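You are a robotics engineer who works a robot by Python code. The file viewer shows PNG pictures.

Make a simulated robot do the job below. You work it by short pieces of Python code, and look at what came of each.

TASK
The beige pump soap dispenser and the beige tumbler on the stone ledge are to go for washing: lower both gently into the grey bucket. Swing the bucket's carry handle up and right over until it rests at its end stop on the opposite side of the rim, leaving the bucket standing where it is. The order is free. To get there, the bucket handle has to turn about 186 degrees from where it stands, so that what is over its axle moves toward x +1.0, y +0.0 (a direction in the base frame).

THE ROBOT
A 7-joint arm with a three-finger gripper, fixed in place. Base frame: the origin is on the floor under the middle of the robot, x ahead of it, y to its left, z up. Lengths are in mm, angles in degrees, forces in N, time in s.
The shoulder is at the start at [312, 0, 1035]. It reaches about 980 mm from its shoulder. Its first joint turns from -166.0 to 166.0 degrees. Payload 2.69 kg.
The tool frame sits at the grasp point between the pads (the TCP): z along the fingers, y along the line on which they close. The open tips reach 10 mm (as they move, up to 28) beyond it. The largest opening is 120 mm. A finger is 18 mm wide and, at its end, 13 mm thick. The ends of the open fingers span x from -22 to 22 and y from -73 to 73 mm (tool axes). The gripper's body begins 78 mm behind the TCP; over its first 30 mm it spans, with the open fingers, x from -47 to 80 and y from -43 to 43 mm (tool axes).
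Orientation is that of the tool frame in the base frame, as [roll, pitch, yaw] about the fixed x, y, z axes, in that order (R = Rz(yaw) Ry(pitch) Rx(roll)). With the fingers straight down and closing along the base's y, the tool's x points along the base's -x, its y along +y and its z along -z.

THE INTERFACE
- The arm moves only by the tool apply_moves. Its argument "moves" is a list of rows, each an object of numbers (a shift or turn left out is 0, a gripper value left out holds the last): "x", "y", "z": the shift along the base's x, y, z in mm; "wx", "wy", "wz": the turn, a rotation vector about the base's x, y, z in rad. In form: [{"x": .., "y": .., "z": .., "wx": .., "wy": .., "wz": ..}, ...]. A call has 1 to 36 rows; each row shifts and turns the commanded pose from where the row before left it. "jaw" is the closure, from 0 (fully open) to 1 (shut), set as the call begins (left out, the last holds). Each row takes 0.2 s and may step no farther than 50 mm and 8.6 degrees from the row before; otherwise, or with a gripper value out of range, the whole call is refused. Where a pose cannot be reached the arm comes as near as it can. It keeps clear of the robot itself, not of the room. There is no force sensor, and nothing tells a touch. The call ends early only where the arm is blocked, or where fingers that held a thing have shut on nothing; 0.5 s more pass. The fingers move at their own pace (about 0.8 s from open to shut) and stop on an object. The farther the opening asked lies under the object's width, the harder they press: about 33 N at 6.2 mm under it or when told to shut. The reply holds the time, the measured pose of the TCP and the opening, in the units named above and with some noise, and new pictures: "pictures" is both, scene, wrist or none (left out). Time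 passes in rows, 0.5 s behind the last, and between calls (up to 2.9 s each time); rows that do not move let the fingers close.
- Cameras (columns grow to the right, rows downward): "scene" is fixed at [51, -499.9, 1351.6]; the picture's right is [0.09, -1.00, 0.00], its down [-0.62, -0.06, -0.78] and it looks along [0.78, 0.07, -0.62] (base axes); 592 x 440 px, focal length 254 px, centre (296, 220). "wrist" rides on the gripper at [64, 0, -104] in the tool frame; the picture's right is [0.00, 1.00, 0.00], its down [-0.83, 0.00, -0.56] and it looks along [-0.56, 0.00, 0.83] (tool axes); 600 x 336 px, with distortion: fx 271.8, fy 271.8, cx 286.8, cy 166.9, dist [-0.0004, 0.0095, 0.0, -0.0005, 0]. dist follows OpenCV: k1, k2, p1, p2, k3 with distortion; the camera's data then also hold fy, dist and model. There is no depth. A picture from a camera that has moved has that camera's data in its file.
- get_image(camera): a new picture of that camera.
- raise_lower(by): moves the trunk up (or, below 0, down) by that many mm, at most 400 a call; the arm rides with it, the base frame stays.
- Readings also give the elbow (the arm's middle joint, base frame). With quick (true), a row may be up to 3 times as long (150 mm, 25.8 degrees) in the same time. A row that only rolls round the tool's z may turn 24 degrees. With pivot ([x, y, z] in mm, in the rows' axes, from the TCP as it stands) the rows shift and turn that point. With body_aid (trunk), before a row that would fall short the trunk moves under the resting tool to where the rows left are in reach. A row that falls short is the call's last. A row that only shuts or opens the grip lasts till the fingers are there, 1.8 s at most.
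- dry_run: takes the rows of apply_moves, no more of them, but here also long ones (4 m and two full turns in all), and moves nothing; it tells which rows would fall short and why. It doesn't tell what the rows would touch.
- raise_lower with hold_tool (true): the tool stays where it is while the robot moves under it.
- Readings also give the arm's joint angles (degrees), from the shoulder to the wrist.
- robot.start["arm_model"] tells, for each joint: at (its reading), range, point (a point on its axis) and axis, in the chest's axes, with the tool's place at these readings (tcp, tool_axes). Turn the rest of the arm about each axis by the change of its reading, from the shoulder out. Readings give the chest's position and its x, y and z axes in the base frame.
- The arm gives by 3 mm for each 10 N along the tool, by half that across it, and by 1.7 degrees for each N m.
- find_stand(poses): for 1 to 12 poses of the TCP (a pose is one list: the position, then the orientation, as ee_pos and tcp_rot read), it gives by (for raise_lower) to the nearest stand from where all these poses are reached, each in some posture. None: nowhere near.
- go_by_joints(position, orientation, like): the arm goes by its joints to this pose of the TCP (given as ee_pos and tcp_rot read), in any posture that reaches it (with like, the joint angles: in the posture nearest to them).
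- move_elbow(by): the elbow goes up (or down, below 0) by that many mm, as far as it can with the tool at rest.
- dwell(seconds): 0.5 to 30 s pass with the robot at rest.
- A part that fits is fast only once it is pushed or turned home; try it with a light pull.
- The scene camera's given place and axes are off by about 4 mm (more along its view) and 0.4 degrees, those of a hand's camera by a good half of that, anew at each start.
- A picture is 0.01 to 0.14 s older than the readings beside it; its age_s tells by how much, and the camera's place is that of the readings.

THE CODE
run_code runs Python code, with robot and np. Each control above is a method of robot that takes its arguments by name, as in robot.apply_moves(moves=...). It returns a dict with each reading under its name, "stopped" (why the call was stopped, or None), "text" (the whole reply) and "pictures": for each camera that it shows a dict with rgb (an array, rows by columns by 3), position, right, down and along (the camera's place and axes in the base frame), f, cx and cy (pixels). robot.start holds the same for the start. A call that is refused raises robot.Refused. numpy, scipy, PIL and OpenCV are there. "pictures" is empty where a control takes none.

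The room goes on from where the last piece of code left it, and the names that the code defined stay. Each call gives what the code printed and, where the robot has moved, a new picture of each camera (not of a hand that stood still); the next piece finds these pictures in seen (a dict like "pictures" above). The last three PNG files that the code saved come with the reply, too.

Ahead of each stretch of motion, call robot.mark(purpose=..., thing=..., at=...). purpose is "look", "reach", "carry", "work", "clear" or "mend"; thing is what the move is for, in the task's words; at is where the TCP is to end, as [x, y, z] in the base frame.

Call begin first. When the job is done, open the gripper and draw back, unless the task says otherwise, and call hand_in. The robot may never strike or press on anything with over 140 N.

Request:
begin()

```text
The code runs in /workdir/runs/start0.
time_s: 0.0
ee_pos: [395.9, -318.6, 1159.7]
tcp_rot: [-180.0, 0.0, 179.9]
finger_gap: 119.8
joint angles: [46.6, -9.4, -24.8, 109.9, -4.0, 78.7, -70.3]
elbow: [280.1, 13.3, 1423.7]
trunk travel left (down, up): [-331.0, 255.0]
chest position: [313.8, 0.1, 1033.0]
chest axes: [[1.0, -0.0002, -0.0007], [0.0002, 1.0, 0.0002], [0.0007, -0.0002, 1.0]]
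at 0 s; pictures: scene, wrist
```

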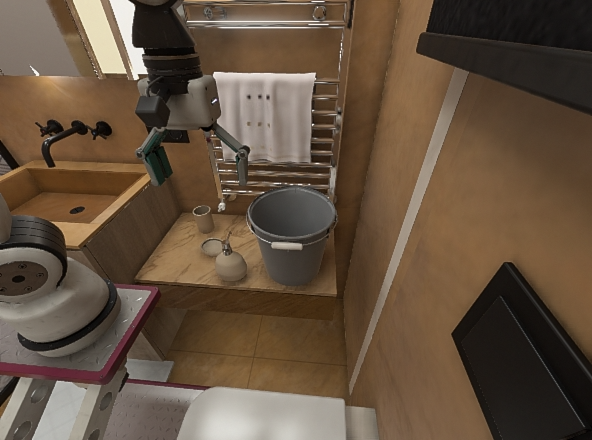

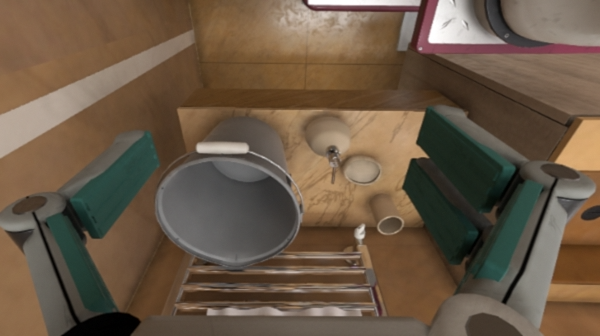

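```python
from PIL import Image
import cv2
s=robot.start
print(s.keys())
for k,v in s.items():
    if k not in('pictures',): print(k,v)
for c,p in s['pictures'].items():
    print(c,{k:v for k,v in p.items() if k!='rgb'})
def crop(p,box,scale,name):
    im=Image.fromarray(p['rgb'] if isinstance(p,dict) else p).crop(box)
    im=im.resize((im.width*scale,im.height*scale),Image.BICUBIC); im.save(name)
S0=s['pictures']['scene'];W0=s['pictures']['wrist']
crop(S0,(170,170,350,310),6,'a.png')
crop(W0,(140,90,420,290),4,'b.png')
```

```text
dict_keys(['stopped', 'text', 'time_s', 'ee_pos', 'tcp_rot', 'finger_gap', 'joint angles', 'elbow', 'trunk travel left (down, up)', 'chest position', 'chest axes', 'pictures', 'arm_model'])
stopped None
text time_s: 0.0
ee_pos: [395.9, -318.6, 1159.7]
tcp_rot: [-180.0, 0.0, 179.9]
finger_gap: 119.8
joint angles: [46.6, -9.4, -24.8, 109.9, -4.0, 78.7, -70.3]
elbow: [280.1, 13.3, 1423.7]
trunk travel left (down, up): [-331.0, 255.0]
chest position: [313.8, 0.1, 1033.0]
chest axes: [[1.0, -0.0002, -0.0007], [0.0002, 1.0, 0.0002], [0.0007, -0.0002, 1.0]]
time_s 0.0
ee_pos [395.9, -318.6, 1159.7]
tcp_rot [-180.0, 0.0, 179.9]
finger_gap 119.8
joint angles [46.6, -9.4, -24.8, 109.9, -4.0, 78.7, -70.3]
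elbow [280.1, 13.3, 1423.7]
trunk travel left (down, up) [-331.0, 255.0]
chest position [313.8, 0.1, 1033.0]
chest axes [[1.0, -0.0002, -0.0007], [0.0002, 1.0, 0.0002], [0.0007, -0.0002, 1.0]]
arm_model {'at': [46.58, -9.37, -24.81, 109.86, -3.98, 78.69, -70.3], 'range': [[-164.0, 164.0], [-84.0, 118.0], [-147.0, 147.0], [2.0, 147.0], [-164.0, 164.0], [-115.0, 115.0], [-172.0, 172.0]], 'point': [[-0.6, 0.2, -156.3], [-0.8, 0.2, 1.5], [-14.0, 14.1, 117.6], [-33.0, 10.5, 394.1], [3.8, -100.3, 410.0], [81.9, -318.7, 363.7], [82.0, -318.7, 293.7]], 'axis': [[0.0007, -0.0002, -1.0], [0.7264, 0.6873, 0.0004], [-0.1126, 0.1184, 0.9866], [0.9439, 0.3231, 0.0689], [0.3304, -0.9233, -0.1958], [0.9416, 0.3367, 0.0009], [0.001, 0.0, -1.0]], 'slides': [False, False, False, False, False, False, False], 'tcp': [82.2, -318.7, 128.3], 'tool_axes': [[-1.0, 0.0003, -0.001], [0.0003, 1.0, 0.0], [0.001, 0.0, -1.0]]}
scene {'position': array([  51. , -499.9, 1351.6]), 'right': array([ 0.0887, -0.9961,  0.    ]), 'down': array([-0.6172, -0.055 , -0.7849]), 'along': array([ 0.7818,  0.0696, -0.6197]), 'f': 254.1, 'cx': 296.0, 'cy': 220.0, 'age_s': 0.089}
wrist {'position': array([ 333.3, -319.5, 1263.3]), 'right': array([-3.4e-03,  1.0e+00, -2.0e-04]), 'down': array([0.8311, 0.0029, 0.556 ]), 'along': array([ 0.556 ,  0.0017, -0.8311]), 'f': 271.8, 'cx': 286.8, 'cy': 166.9, 'fy': 271.8, 'dist': array([-0.0004,  0.0095,  0.    , -0.0005,  0.    ]), 'model': 'radial', 'age_s': 0.07}
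at 0 s; pictures: a.png, b.png
```

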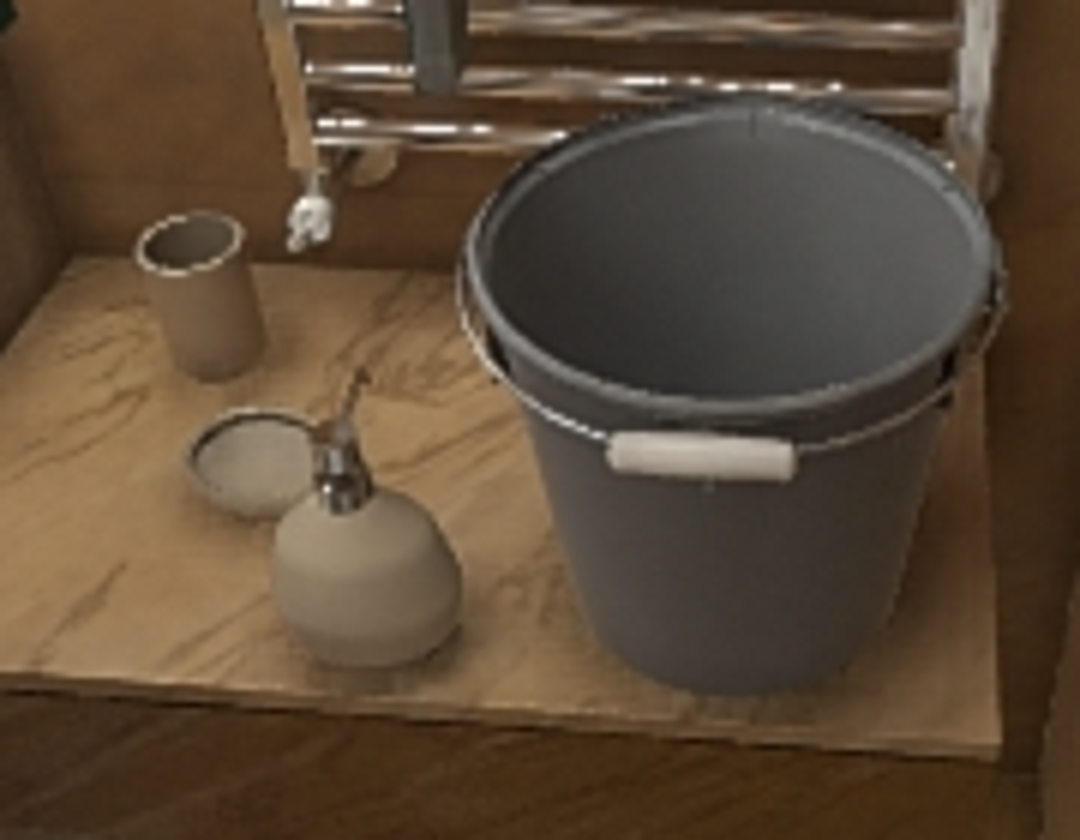

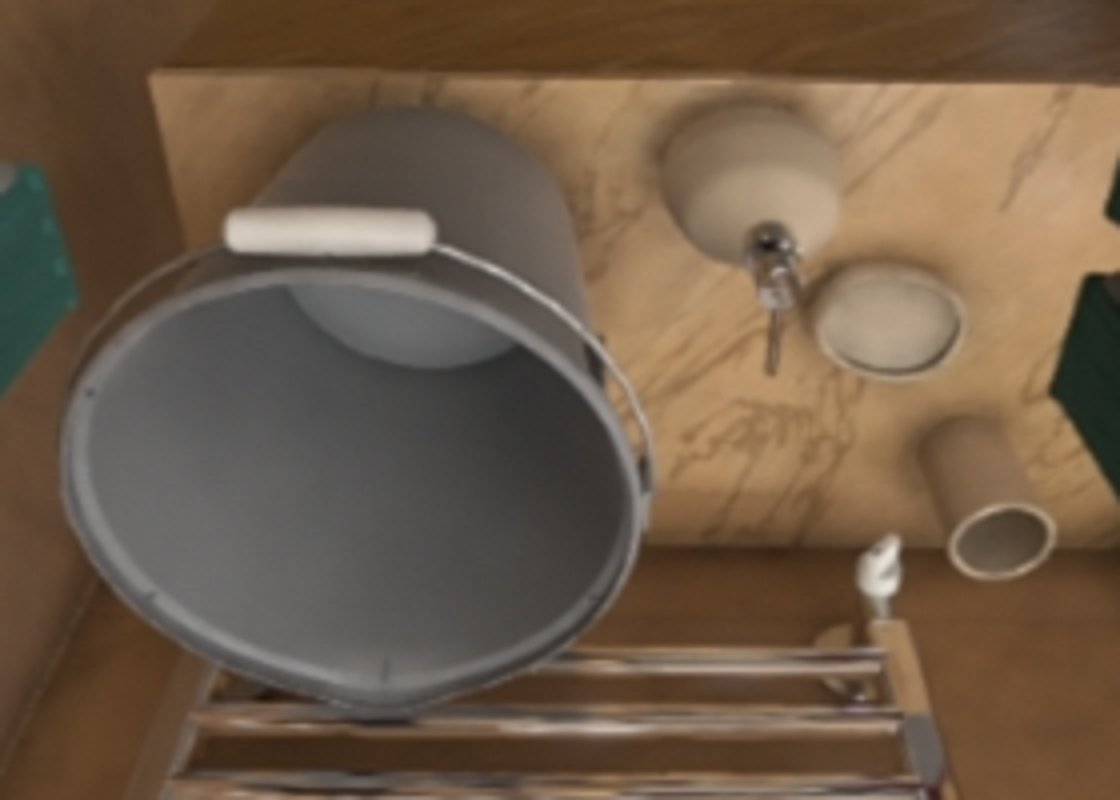

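```python
from scipy.spatial.transform import Rotation as Rot
from scipy.optimize import least_squares
def ray(p,uv):
    u,v=uv
    if 'dist' in p:
        K=np.array([[p['f'],0,p['cx']],[0,p['fy'],p['cy']],[0,0,1]])
        x,y=cv2.undistortPoints(np.array([[[u,v]]],float),K,np.array(p['dist'],float))[0,0]
    else: x,y=(u-p['cx'])/p['f'],(v-p['cy'])/p['f']
    d=x*np.array(p['right'])+y*np.array(p['down'])+np.array(p['along'])
    return np.array(p['position'],float),d/np.linalg.norm(d)
def proj(p,P):
    P=np.atleast_2d(np.array(P,float))-p['position']
    z=P@p['along'];x=P@p['right']/z;y=P@p['down']/z
    if 'dist' in p:
        k1,k2,p1,p2,k3=p['dist'];r2=x*x+y*y;k=1+k1*r2+k2*r2**2+k3*r2**3
        x,y=x*k+2*p1*x*y+p2*(r2+2*x*x),y*k+p1*(r2+2*y*y)+2*p2*x*y
    return np.c_[p['cx']+p['f']*x,p['cy']+p.get('fy',p['f'])*y]
def tri(*obs):
    A=np.zeros((3,3));b=np.zeros(3);rs=[ray(p,uv) for p,uv in obs]
    for o,d in rs:
        M=np.eye(3)-np.outer(d,d);A+=M;b+=M@o
    P=np.linalg.solve(A,b)
    return P.round(1),[round(float(np.linalg.norm(np.cross(P-o,d))),1) for o,d in rs]
def onz(p,uv,z):
    o,d=ray(p,uv);return (o+d*(z-o[2])/d[2]).round(1)
a=lambda x,y:(170+x/6-.5,170+y/6-.5)
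b=lambda x,y:(140+x/4-.5,90+y/4-.5)
for n,pa,pb in [('ledge corner',(1000,745),(150,72)),('grip L',(608,450),(437,231)),('grip R',(797,461),(224,231)),('tumbler top',(191,242),(1002,541)),('nozzle',(362,372),(772,373)),('dish',(262,458),(889,325)),('spout',(752,122),(385,668)),('valve',(311,220),(880,570)),('pump top',(335,432),(775,292)),('collar',(345,492),(770,243))]:
    print(n,tri((S0,a(*pa)),(W0,b(*pb))))
crop(S0,(0,0,592,440),2,'a.png')
crop(W0,(0,0,600,336),2,'b.png')
```

```text
ledge corner (array([ 586.8, -590.9,  617.8]), [1.6, 1.6])
grip L (array([ 566.7, -383.6,  850.9]), [1.9, 1.9])
grip R (array([ 563.6, -473.8,  855.5]), [2.7, 2.7])
tumbler top (array([896.7, -20.5, 711.1]), [4.3, 4.3])
nozzle (array([ 704.1, -211.8,  769. ]), [3.6, 3.6])
dish (array([ 765.8, -102.6,  630.5]), [4.7, 4.7])
spout (array([ 823.3, -428. ,  878.3]), [2.3, 2.3])
valve (array([ 896.3, -113.5,  737.7]), [4.9, 4.9])
pump top (array([ 643. , -217. ,  778.6]), [4.0, 4.0])
collar (array([ 640.2, -214.6,  733.6]), [2.8, 2.8])
at 0 s; pictures: a.png, b.png
```

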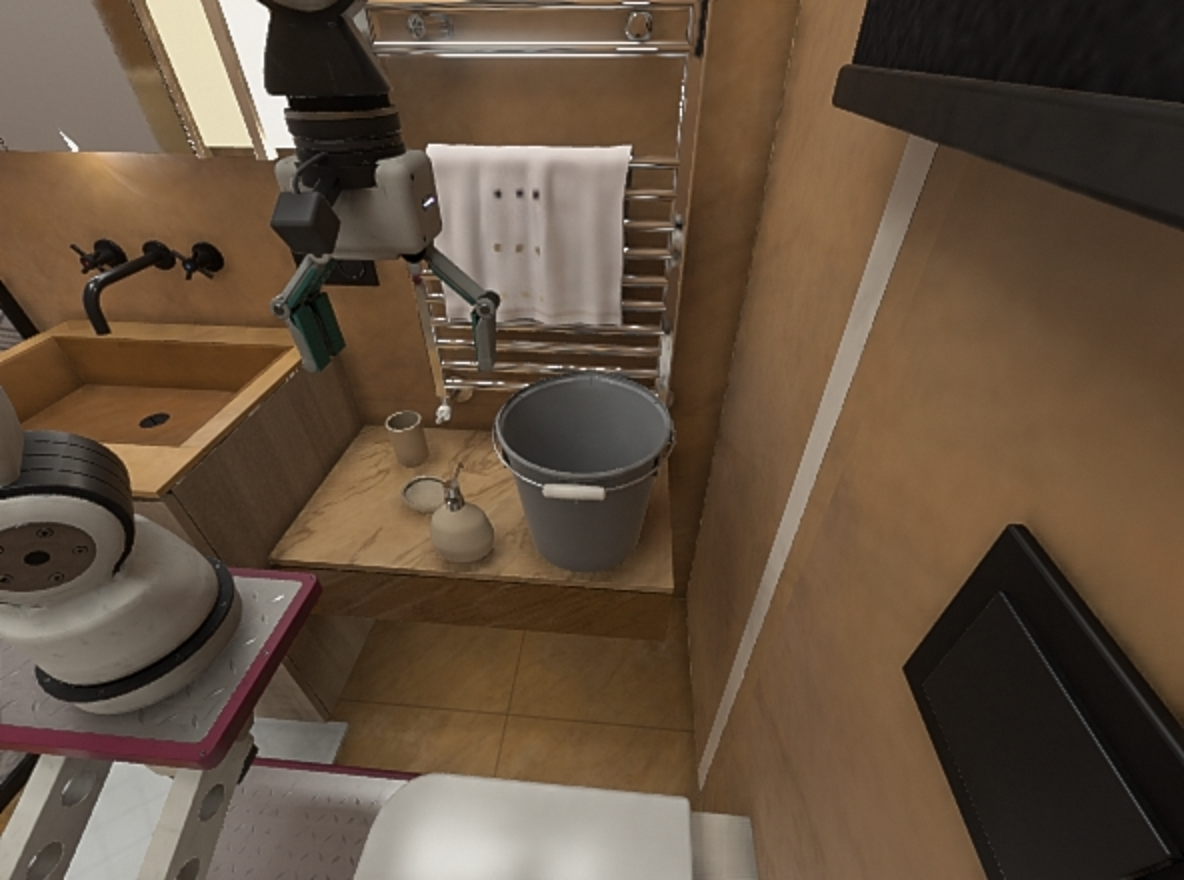

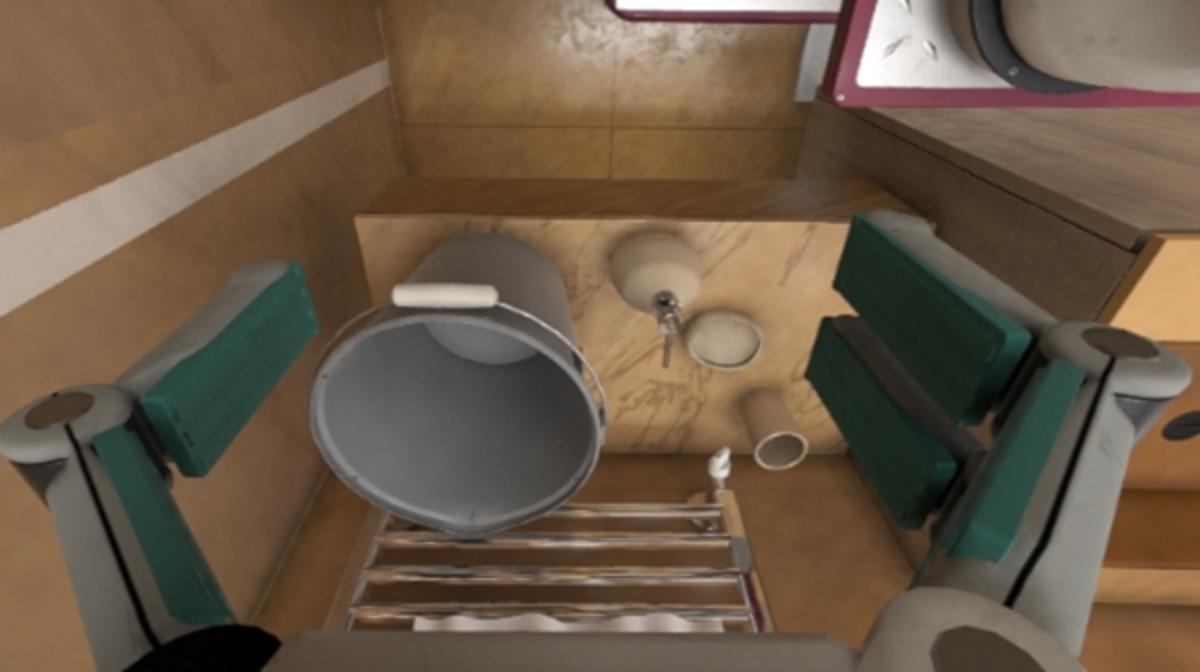

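```python
def avg(cam,n=6):
    ps=[robot.get_image(camera=cam)['pictures'][cam] for i in range(n)]
    p=dict(ps[-1]);p['rgb']=np.mean([q['rgb'].astype(float) for q in ps],0).round().astype(np.uint8)
    for k in('position','right','down','along'): p[k]=np.mean([q[k] for q in ps],0)
    return p
S1=avg('scene');W1=avg('wrist')
print({k:v for k,v in W1.items() if k!='rgb'})
from PIL import ImageDraw
def view(p,box,scale,name,curves=(),pts=(),gamma=1.0,grid=True):
    rgb=(255*(p['rgb']/255.)**gamma).astype(np.uint8)
    im=Image.fromarray(rgb).crop(box);im=im.resize((im.width*scale,im.height*scale),Image.BICUBIC)
    d=ImageDraw.Draw(im)
    f=lambda q:((q[0]+.5-box[0])*scale,(q[1]+.5-box[1])*scale)
    if grid:
        st=10 if scale>=5 else 20 if scale>=3 else 50
        for u in range(-(-box[0]//st)*st,box[2],st):
            x=f((u,0))[0];d.line([(x,0),(x,8)],fill='yellow');d.text((x+2,8),str(u),fill='yellow')
        for v in range(-(-box[1]//st)*st,box[3],st):
            y=f((0,v))[1];d.line([(0,y),(8,y)],fill='yellow');d.text((10,y-5),str(v),fill='yellow')
    for c in curves:
        for q in proj(p,c):
            x,y=f(q);d.ellipse([x-1,y-1,x+1,y+1],fill='red')
    for q in pts:
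        x,y=f(proj(p,q)[0]);d.ellipse([x-3,y-3,x+3,y+3],outline='cyan')
    im.save(name)
view(S1,(235,175,345,295),9,'a.png',gamma=.8)
view(W1,(145,105,315,280),6,'b.png',gamma=.8)
view(S1,(185,195,260,290),11,'c.png',gamma=.8)
```

```text
{'position': array([ 333.3, -319.5, 1263.3]), 'right': array([-3.4e-03,  1.0e+00, -2.0e-04]), 'down': array([0.8311, 0.0029, 0.556 ]), 'along': array([ 0.556 ,  0.0017, -0.8311]), 'f': 271.8, 'cx': 286.8, 'cy': 166.9, 'fy': 271.8, 'dist': array([-0.0004,  0.0095,  0.    , -0.0005,  0.    ]), 'model': 'radial', 'age_s': 0.07}
at 0 s; pictures: a.png, b.png, c.png
```

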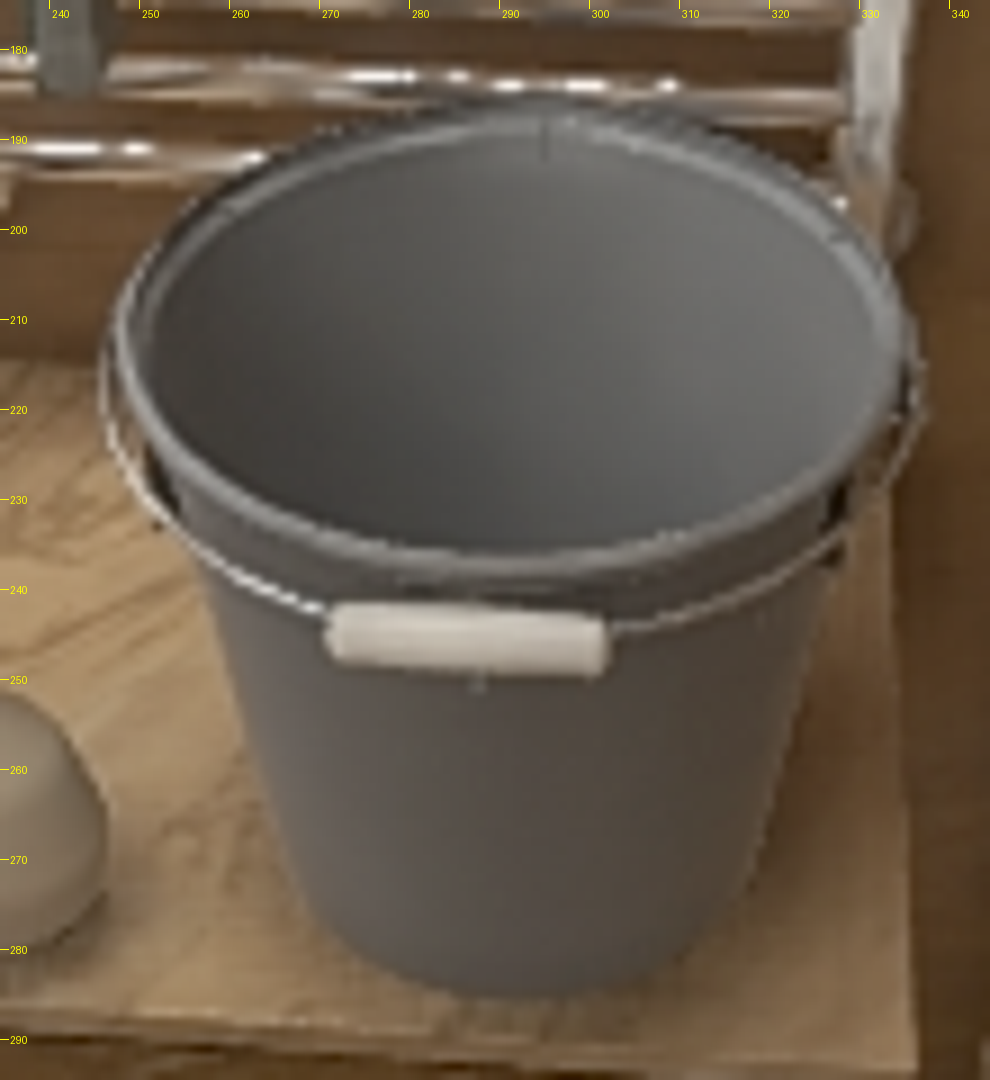

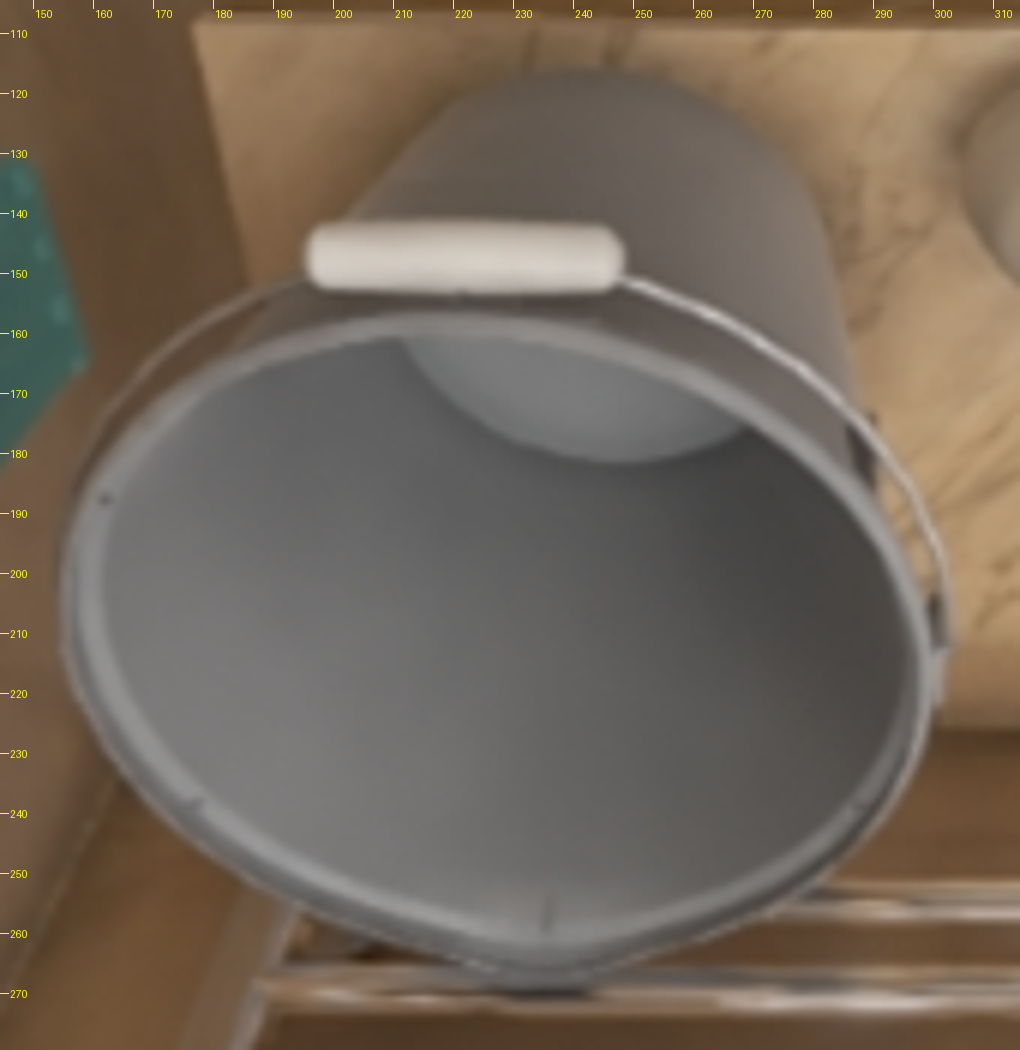

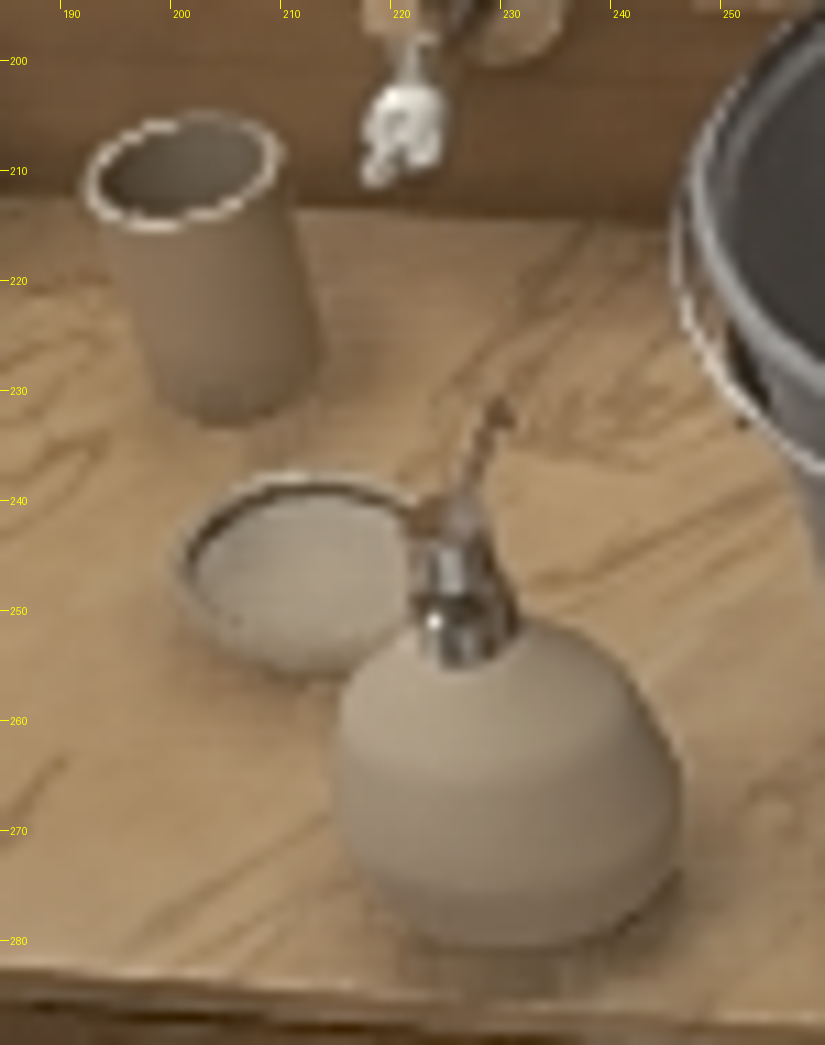

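```python
A=lambda x,y:(235+x/9-.5,175+y/9-.5)
B=lambda x,y:(145+x/6-.5,105+y/6-.5)
# rim crest
rs=[A(*q) for q in [(122,350),(135,410),(190,475),(270,522),(380,552),(500,566),(620,560),(740,523),(830,465),(893,380),(140,270)]]
rw=[B(*q) for q in [(450,320),(560,330),(680,372),(780,435),(860,510),(915,600),(928,680),(900,780),(330,335),(220,375),(130,445),(80,520),(68,610),(110,740)]]
def fitc(obs,x0,fixz=None):
    def res(x):
        z=x[3] if fixz is None else fixz
        r=[]
        for p,uvs in obs:
            for uv in uvs:
                o,d=ray(p,uv);P=o+d*(z-o[2])/d[2];r.append(np.hypot(P[0]-x[0],P[1]-x[1])-x[2])
        return r
    s=least_squares(res,x0);return s.x.round(1),np.round(s.fun,1)
print('rim',fitc([(S1,rs),(W1,rw)],[700,-430,125,875]))
for z in(865,875,885):print(z,fitc([(S1,rs)],[700,-430,125],z)[0],fitc([(W1,rw)],[700,-430,125],z)[0])
hs=[A(*q) for q in [(105,380),(115,445),(160,510),(240,577),(315,608),(620,630),(720,603),(810,550),(880,485),(918,400)]]
hw=[B(*q) for q in [(630,283),(710,315),(800,375),(870,445),(925,530),(945,590),(295,283),(220,315),(150,365),(100,425)]]
print('wire',fitc([(S1,hs),(W1,hw)],[700,-430,125,855]))
bs=[A(*q) for q in [(330,935),(400,978),(510,997),(620,980),(700,935)]]
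bw=[B(*q) for q in [(470,105),(530,77),(600,68),(680,82),(750,125)]]
print('base',fitc([(S1,bs),(W1,bw)],[700,-430,90,615]))
print('floor',fitc([(W1,[B(*q) for q in [(405,345),(450,400),(520,442),(610,463),(690,455),(745,432)]])],[700,-430,90],622))
print('grip',tri((S1,A(325,635)),(W1,B(625,260))),tri((S1,A(610,646)),(W1,B(306,257))))
view(W1,(295,105,415,245),8,'a.png',gamma=.9)
for uv in [(181,212.5),(137,277),(335.5,292)]:print(onz(S1,uv,616))
for uv in [(177,108),(300,109),(410,111),(310,226),(420,226)]:print(onz(W1,uv,616))
```

```text
rim (array([ 709.6, -429.9,  137.7,  877.6]), array([ 3.2,  5.1,  5.3,  4.6,  2.1,  2. ,  2.8,  0.8, -1.7, -2.9,  2.3,
       -1.6, -1.6, -3.7, -5.6, -5.1, -2.9, -2. , -1.4, -1.9, -1.4, -0.8,
        0.9,  1. ,  2.5]))
865 [ 723.3 -424.5  140.7] [ 724.4 -435.9  141.8]
875 [ 709.5 -426.   137.8] [ 714.6 -433.   138.3]
885 [ 695.7 -427.6  134.9] [ 704.7 -430.1  134.7]
wire (array([ 706.8, -429.5,  143.2,  855.7]), array([ 5.1,  4.5,  2.7,  4.2,  3.5,  2.8,  2. , -1.5, -1.7, -0.7, -3. ,
       -3.5, -5.1, -5.3, -3.2, -1.1, -1.6, -0.7,  0.5,  2. ]))
base (array([ 716.1, -427.2,  101.9,  606.4]), array([ 3. ,  1.9, -0.5, -0.6, -0.3,  0.9,  0.4, -0.2, -0.8, -3.8]))
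floor (array([ 712.2, -430.9,  103.2]), array([-0.2,  0.4, -0.2, -0.1,  0. ,  0. ]))
grip (array([ 568.4, -383.4,  848.2]), [3.1, 3.1]) (array([ 563.5, -473.6,  855.8]), [2.7, 2.7])
[988.  143.8 616. ]
[594.4 129.2 616. ]
[ 593.2 -588.   616. ]
[ 590.1 -593.3  616. ]
[ 591.5 -285.6  616. ]
[595.9  -8.4 616. ]
[1004.5 -239.5  616. ]
[1003.1  129.3  616. ]
at 0 s; pictures: a.png
```

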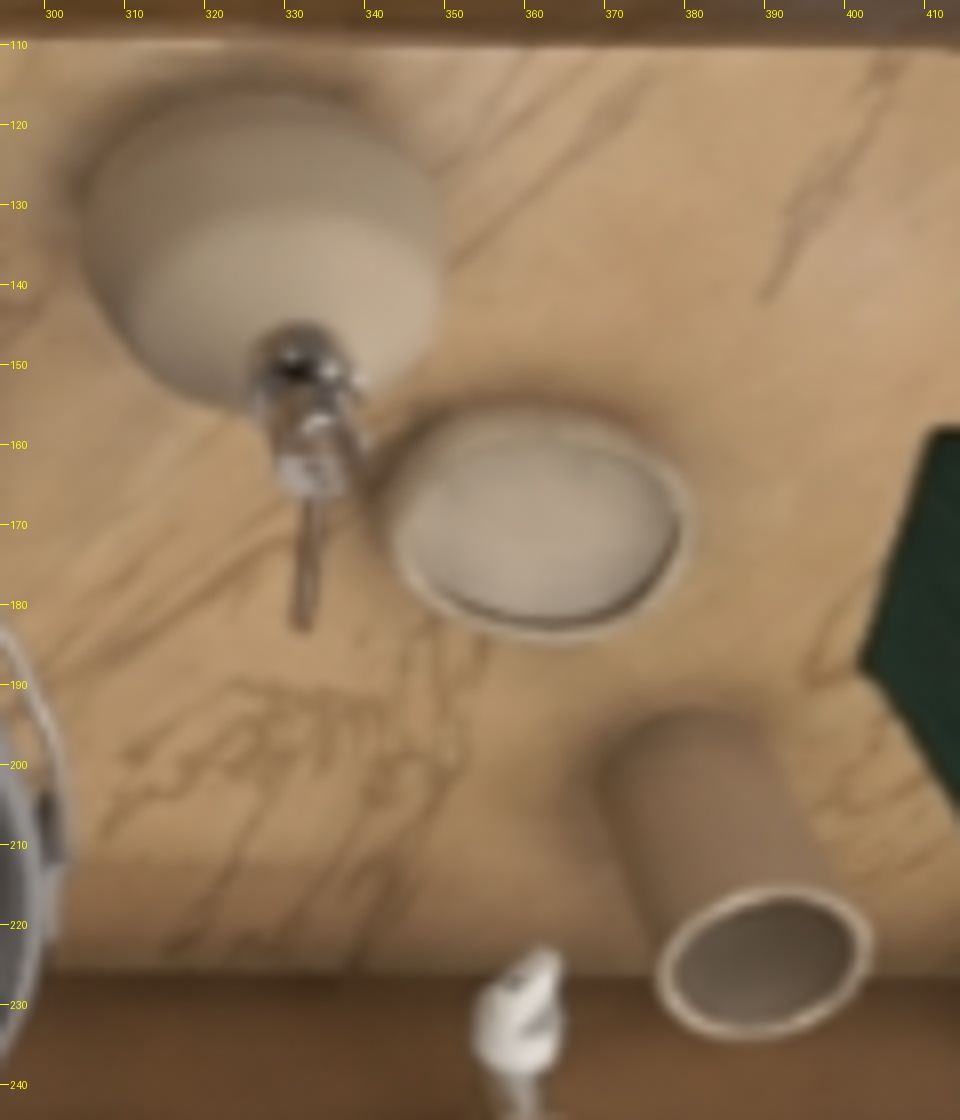

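```python
view(S1,(120,0,360,220),5,'a.png',gamma=.7)
view(W1,(160,215,410,336),5,'b.png',gamma=.9)
```

```text
at 0 s; pictures: a.png, b.png
```

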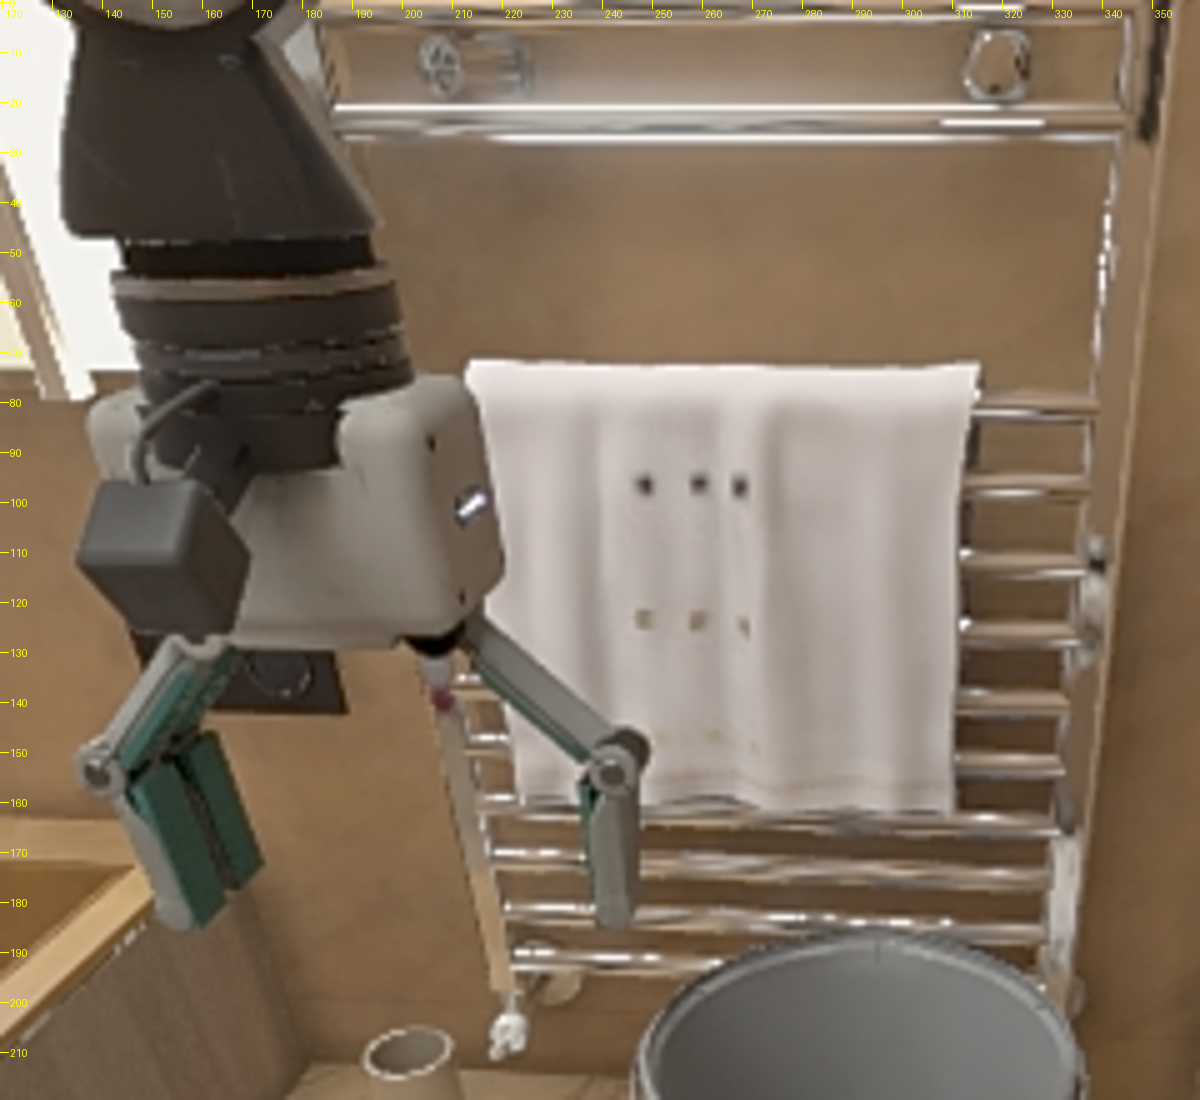

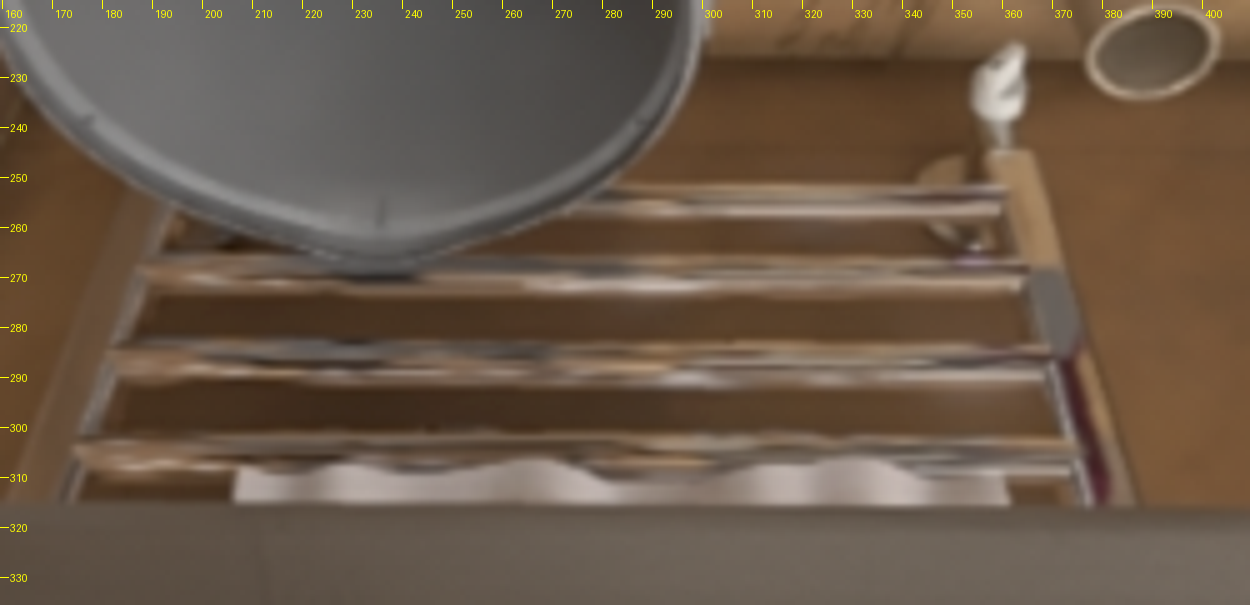

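```python
for n,ps,pw in [('bar1 L',(221.5,191),(360,254.5)),('bar2 R',(328,185.5),(188,269)),('bar3 R',(330,175),(182,286)),('bar4 R',(331,164.3),(175,305.5)),('towel L',(222,159),(360,309)),('towel R',(310,162),(206.5,308)),('post',(217.5,197),(365.5,244.5))]:
    print(n,tri((S1,ps),(W1,pw)))
def onx(p,uv,x):
    o,d=ray(p,uv);return (o+d*(x-o[0])/d[0]).round(1)
print('towel top',onx(S1,(213,72),900),onx(S1,(315,72),900))
print('knuckle',onx(S1,(242,154),385)-s['ee_pos'],'body',onx(S1,(206,76),375)-s['ee_pos'],onx(S1,(212,122),375)-s['ee_pos'])
print('cam',[onx(S1,q,310)-s['ee_pos'] for q in [(135,111),(156,111)]])
def R_of(rpy): return Rot.from_euler('xyz',rpy,degrees=True)
def Rdown(az,tilt=0,tiltaz=0):
    # tool x (camera side) toward azimuth az, fingers down; then fingers tipped by tilt toward azimuth tiltaz
    R=Rot.from_euler('xyz',[180,0,az],degrees=True)
    t=np.radians(tiltaz);ax=np.array([np.sin(t),-np.cos(t),0])
    return Rot.from_rotvec(ax*np.radians(tilt))*R
cur={'p':np.array(s['ee_pos'],float),'R':R_of(s['tcp_rot'])}
def rows_from(poses,p=None,R=None):
    p=cur['p'] if p is None else p;R=cur['R'] if R is None else R;out=[]
    for q,Q in poses:
        d=np.array(q,float)-p;w=(Q*R.inv()).as_rotvec()
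        out.append(dict(x=float(d[0]),y=float(d[1]),z=float(d[2]),wx=float(w[0]),wy=float(w[1]),wz=float(w[2])));p=np.array(q,float);R=Q
    return out
r=robot.dry_run(moves=rows_from([([680,-150,980],Rdown(165)),([880,-15,800],Rdown(140)),([897,-20,695],Rdown(140)),([860,-20,850],Rdown(140)),([750,-250,1000],Rdown(160)),([765,-429,1000],Rdown(180)),([765,-429,695],Rdown(180)),([720,-429,950],Rdown(180)),([642,-215,950],Rdown(180)),([642,-215,745],Rdown(180)),([642,-215,1050],Rdown(180)),([670,-429,1050],Rdown(270)),([670,-429,750],Rdown(270)),([670,-429,960],Rdown(270)),([540,-429,860],Rdown(270,70,0))]))
print(r['text'])
```

```text
bar1 L (array([ 887.6, -132. ,  819.3]), [5.1, 5.1])
bar2 R (array([ 881.2, -546.3,  868.3]), [2.3, 2.3])
bar3 R (array([ 890.2, -550.4,  906.3]), [1.4, 1.4])
bar4 R (array([ 889.3, -550.4,  950.1]), [2.1, 2.1])
towel L (array([ 843.9, -176. ,  978.7]), [5.3, 5.3])
towel R (array([ 865.9, -476.5,  967.6]), [2.8, 2.8])
post (array([ 882.3, -112.5,  792.8]), [5.0, 5.0])
towel top [ 900.  -174.  1227.5] [ 900.  -479.8 1231.4]
knuckle [-10.9 -74.4  41.5] body [-20.9 -47.7 140.4] [-20.9 -43.9  88.2]
cam [array([-85.9,   8.1, 117.9]), array([-85.9, -14.6, 118.4])]
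every row is in reach
at 0 s; pictures: scene, wrist
```

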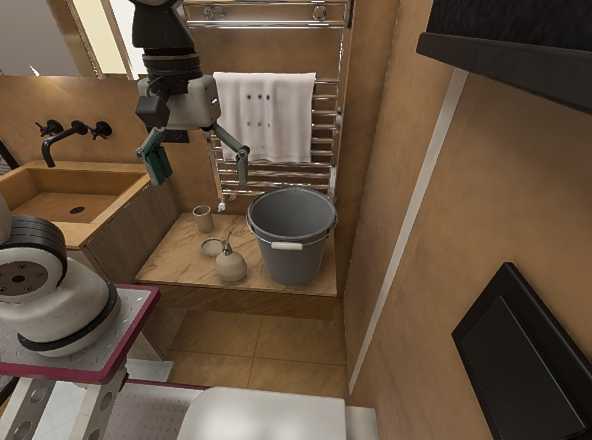

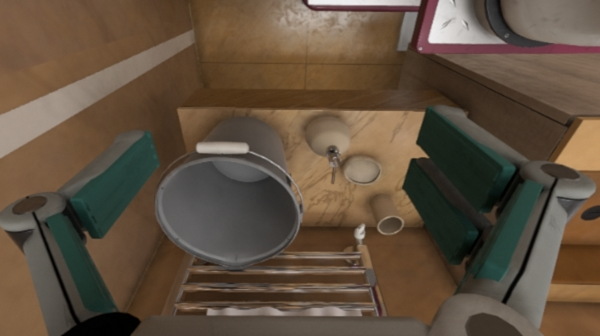

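```python
from scipy.interpolate import PchipInterpolator
def path(wps,step=40,ang=7,ease=(True,True),p0=None,R0=None):
    P=[cur['p'] if p0 is None else np.array(p0,float)]+[np.array(w[0],float) for w in wps]
    Rs=[cur['R'] if R0 is None else R0]+[w[1] for w in wps]
    L=[max(np.linalg.norm(P[i+1]-P[i])/step,np.degrees((Rs[i+1]*Rs[i].inv()).magnitude())/ang,1e-3) for i in range(len(wps))]
    t=np.r_[0,np.cumsum(L)]
    f=PchipInterpolator(t,np.array(P))
    from scipy.spatial.transform import Slerp
    sl=Slerp(t,Rot.concatenate(Rs))
    tt=np.linspace(0,t[-1],1500);Q=f(tt);RR=sl(tt)
    c=np.r_[0,np.cumsum(np.maximum(np.linalg.norm(np.diff(Q,axis=0),axis=1)/step,np.degrees((RR[1:]*RR[:-1].inv()).magnitude())/ang))]
    n=1
    while True:
        w=np.ones(n)
        for i,e in enumerate([.35,.7]):
            if i<n:
                if ease[0]: w[i]=min(w[i],e)
                if ease[1]: w[n-1-i]=min(w[n-1-i],e)
        if w.sum()>=c[-1]:break
        n+=1
    u=np.clip(np.interp(np.cumsum(w)/w.sum()*c[-1],c,tt),0,t[-1])
    return [(f(x),sl(x)) for x in u]
log=[]
def go(poses,jaw=None,**kw):
    assert len(poses)<=36,len(poses)
    if jaw is not None: kw['jaw']=jaw
    r=robot.apply_moves(moves=rows_from(poses),**kw)
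    cur['p']=np.array(poses[-1][0],float);cur['R']=poses[-1][1]
    log.append(r);print(r['text']);print('stopped',r['stopped'],'aim',cur['p'].round(1),cur['R'].as_euler('xyz',degrees=True).round(1))
    return r
robot.mark(purpose='reach',thing='beige tumbler',at=[897,-20,695])
r=go(path([([590,-170,1040],Rdown(178))]))
W2=avg('wrist');view(W2,(0,0,600,336),2,'a.png')
```

```text
time_s: 2.8
ee_pos: [588.7, -168.0, 1041.3]
tcp_rot: [179.8, 0.0, 178.2]
finger_gap: 119.8
joint angles: [31.1, -4.6, -0.4, 126.4, 0.2, 58.2, -29.8]
elbow: [319.3, -2.3, 1429.3]
joints allow a turn about the tool's z of: [200.0, -140.0]
trunk travel left (down, up): [-331.0, 255.0]
chest position: [313.9, 0.4, 1033.0]
chest axes: [[1.0, 0.0, -0.0008], [0.0, 1.0, 0.0], [0.0008, 0.0, 1.0]]
stopped None aim [ 590. -170. 1040.] [180.   0. 178.]
at 3 s; pictures: scene, wrist, a.png
```

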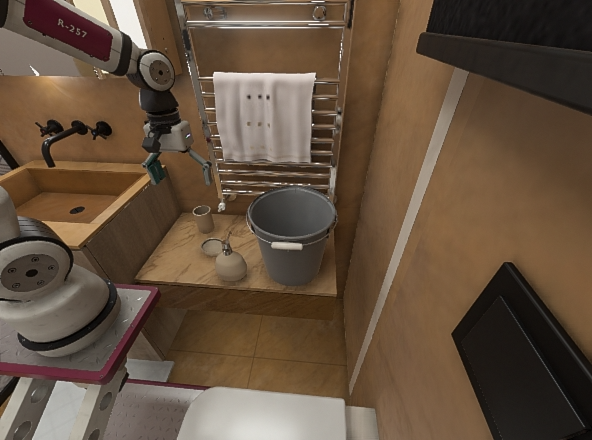

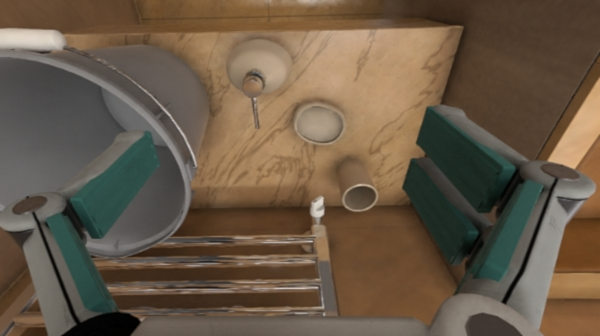

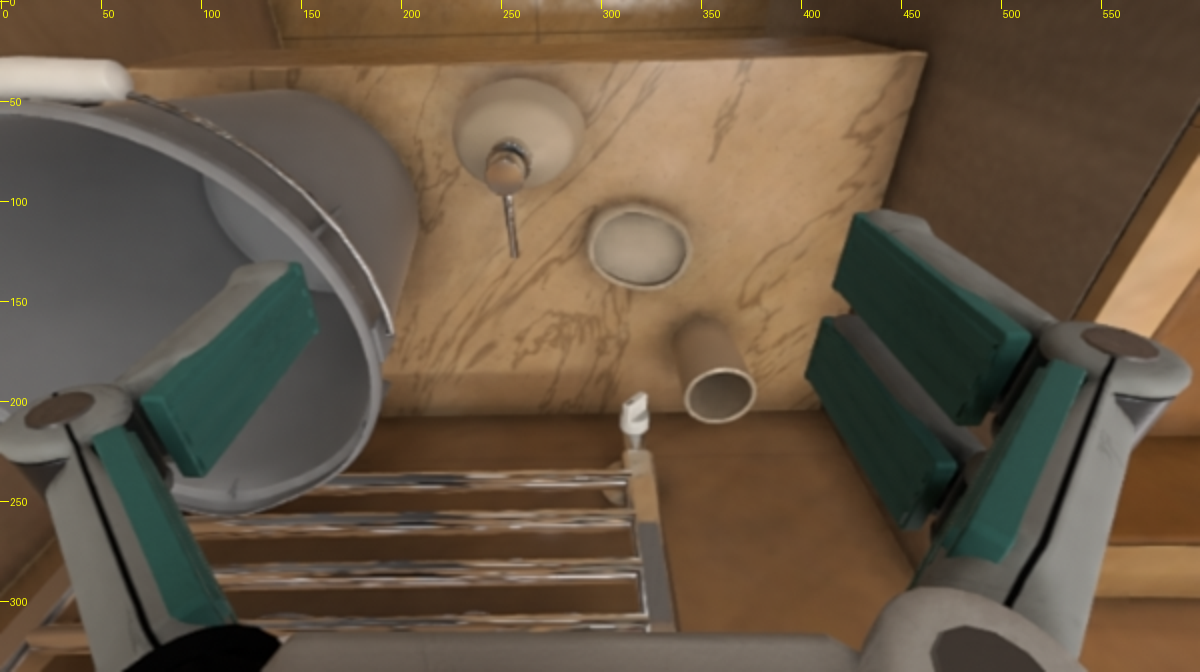

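```python
print({k:v for k,v in W2.items() if k!='rgb'})
S2=avg('scene')
print(robot.get_image(camera='wrist')['text'])
view(W2,(215,25,305,140),9,'a.png')
view(W2,(285,145,390,280),8,'b.png')
view(W2,(0,15,220,270),5,'c.png')
```

```text
{'position': array([ 524.5, -166.9, 1144.5]), 'right': array([0.0253, 0.9996, 0.002 ]), 'down': array([ 0.8301, -0.0221,  0.5571]), 'along': array([ 0.5569, -0.0125, -0.8305]), 'f': 271.8, 'cx': 286.8, 'cy': 166.9, 'fy': 271.8, 'dist': array([-0.0004,  0.0095,  0.    , -0.0005,  0.    ]), 'model': 'radial', 'age_s': 0.077}
taken
at 3 s; pictures: a.png, b.png, c.png
```

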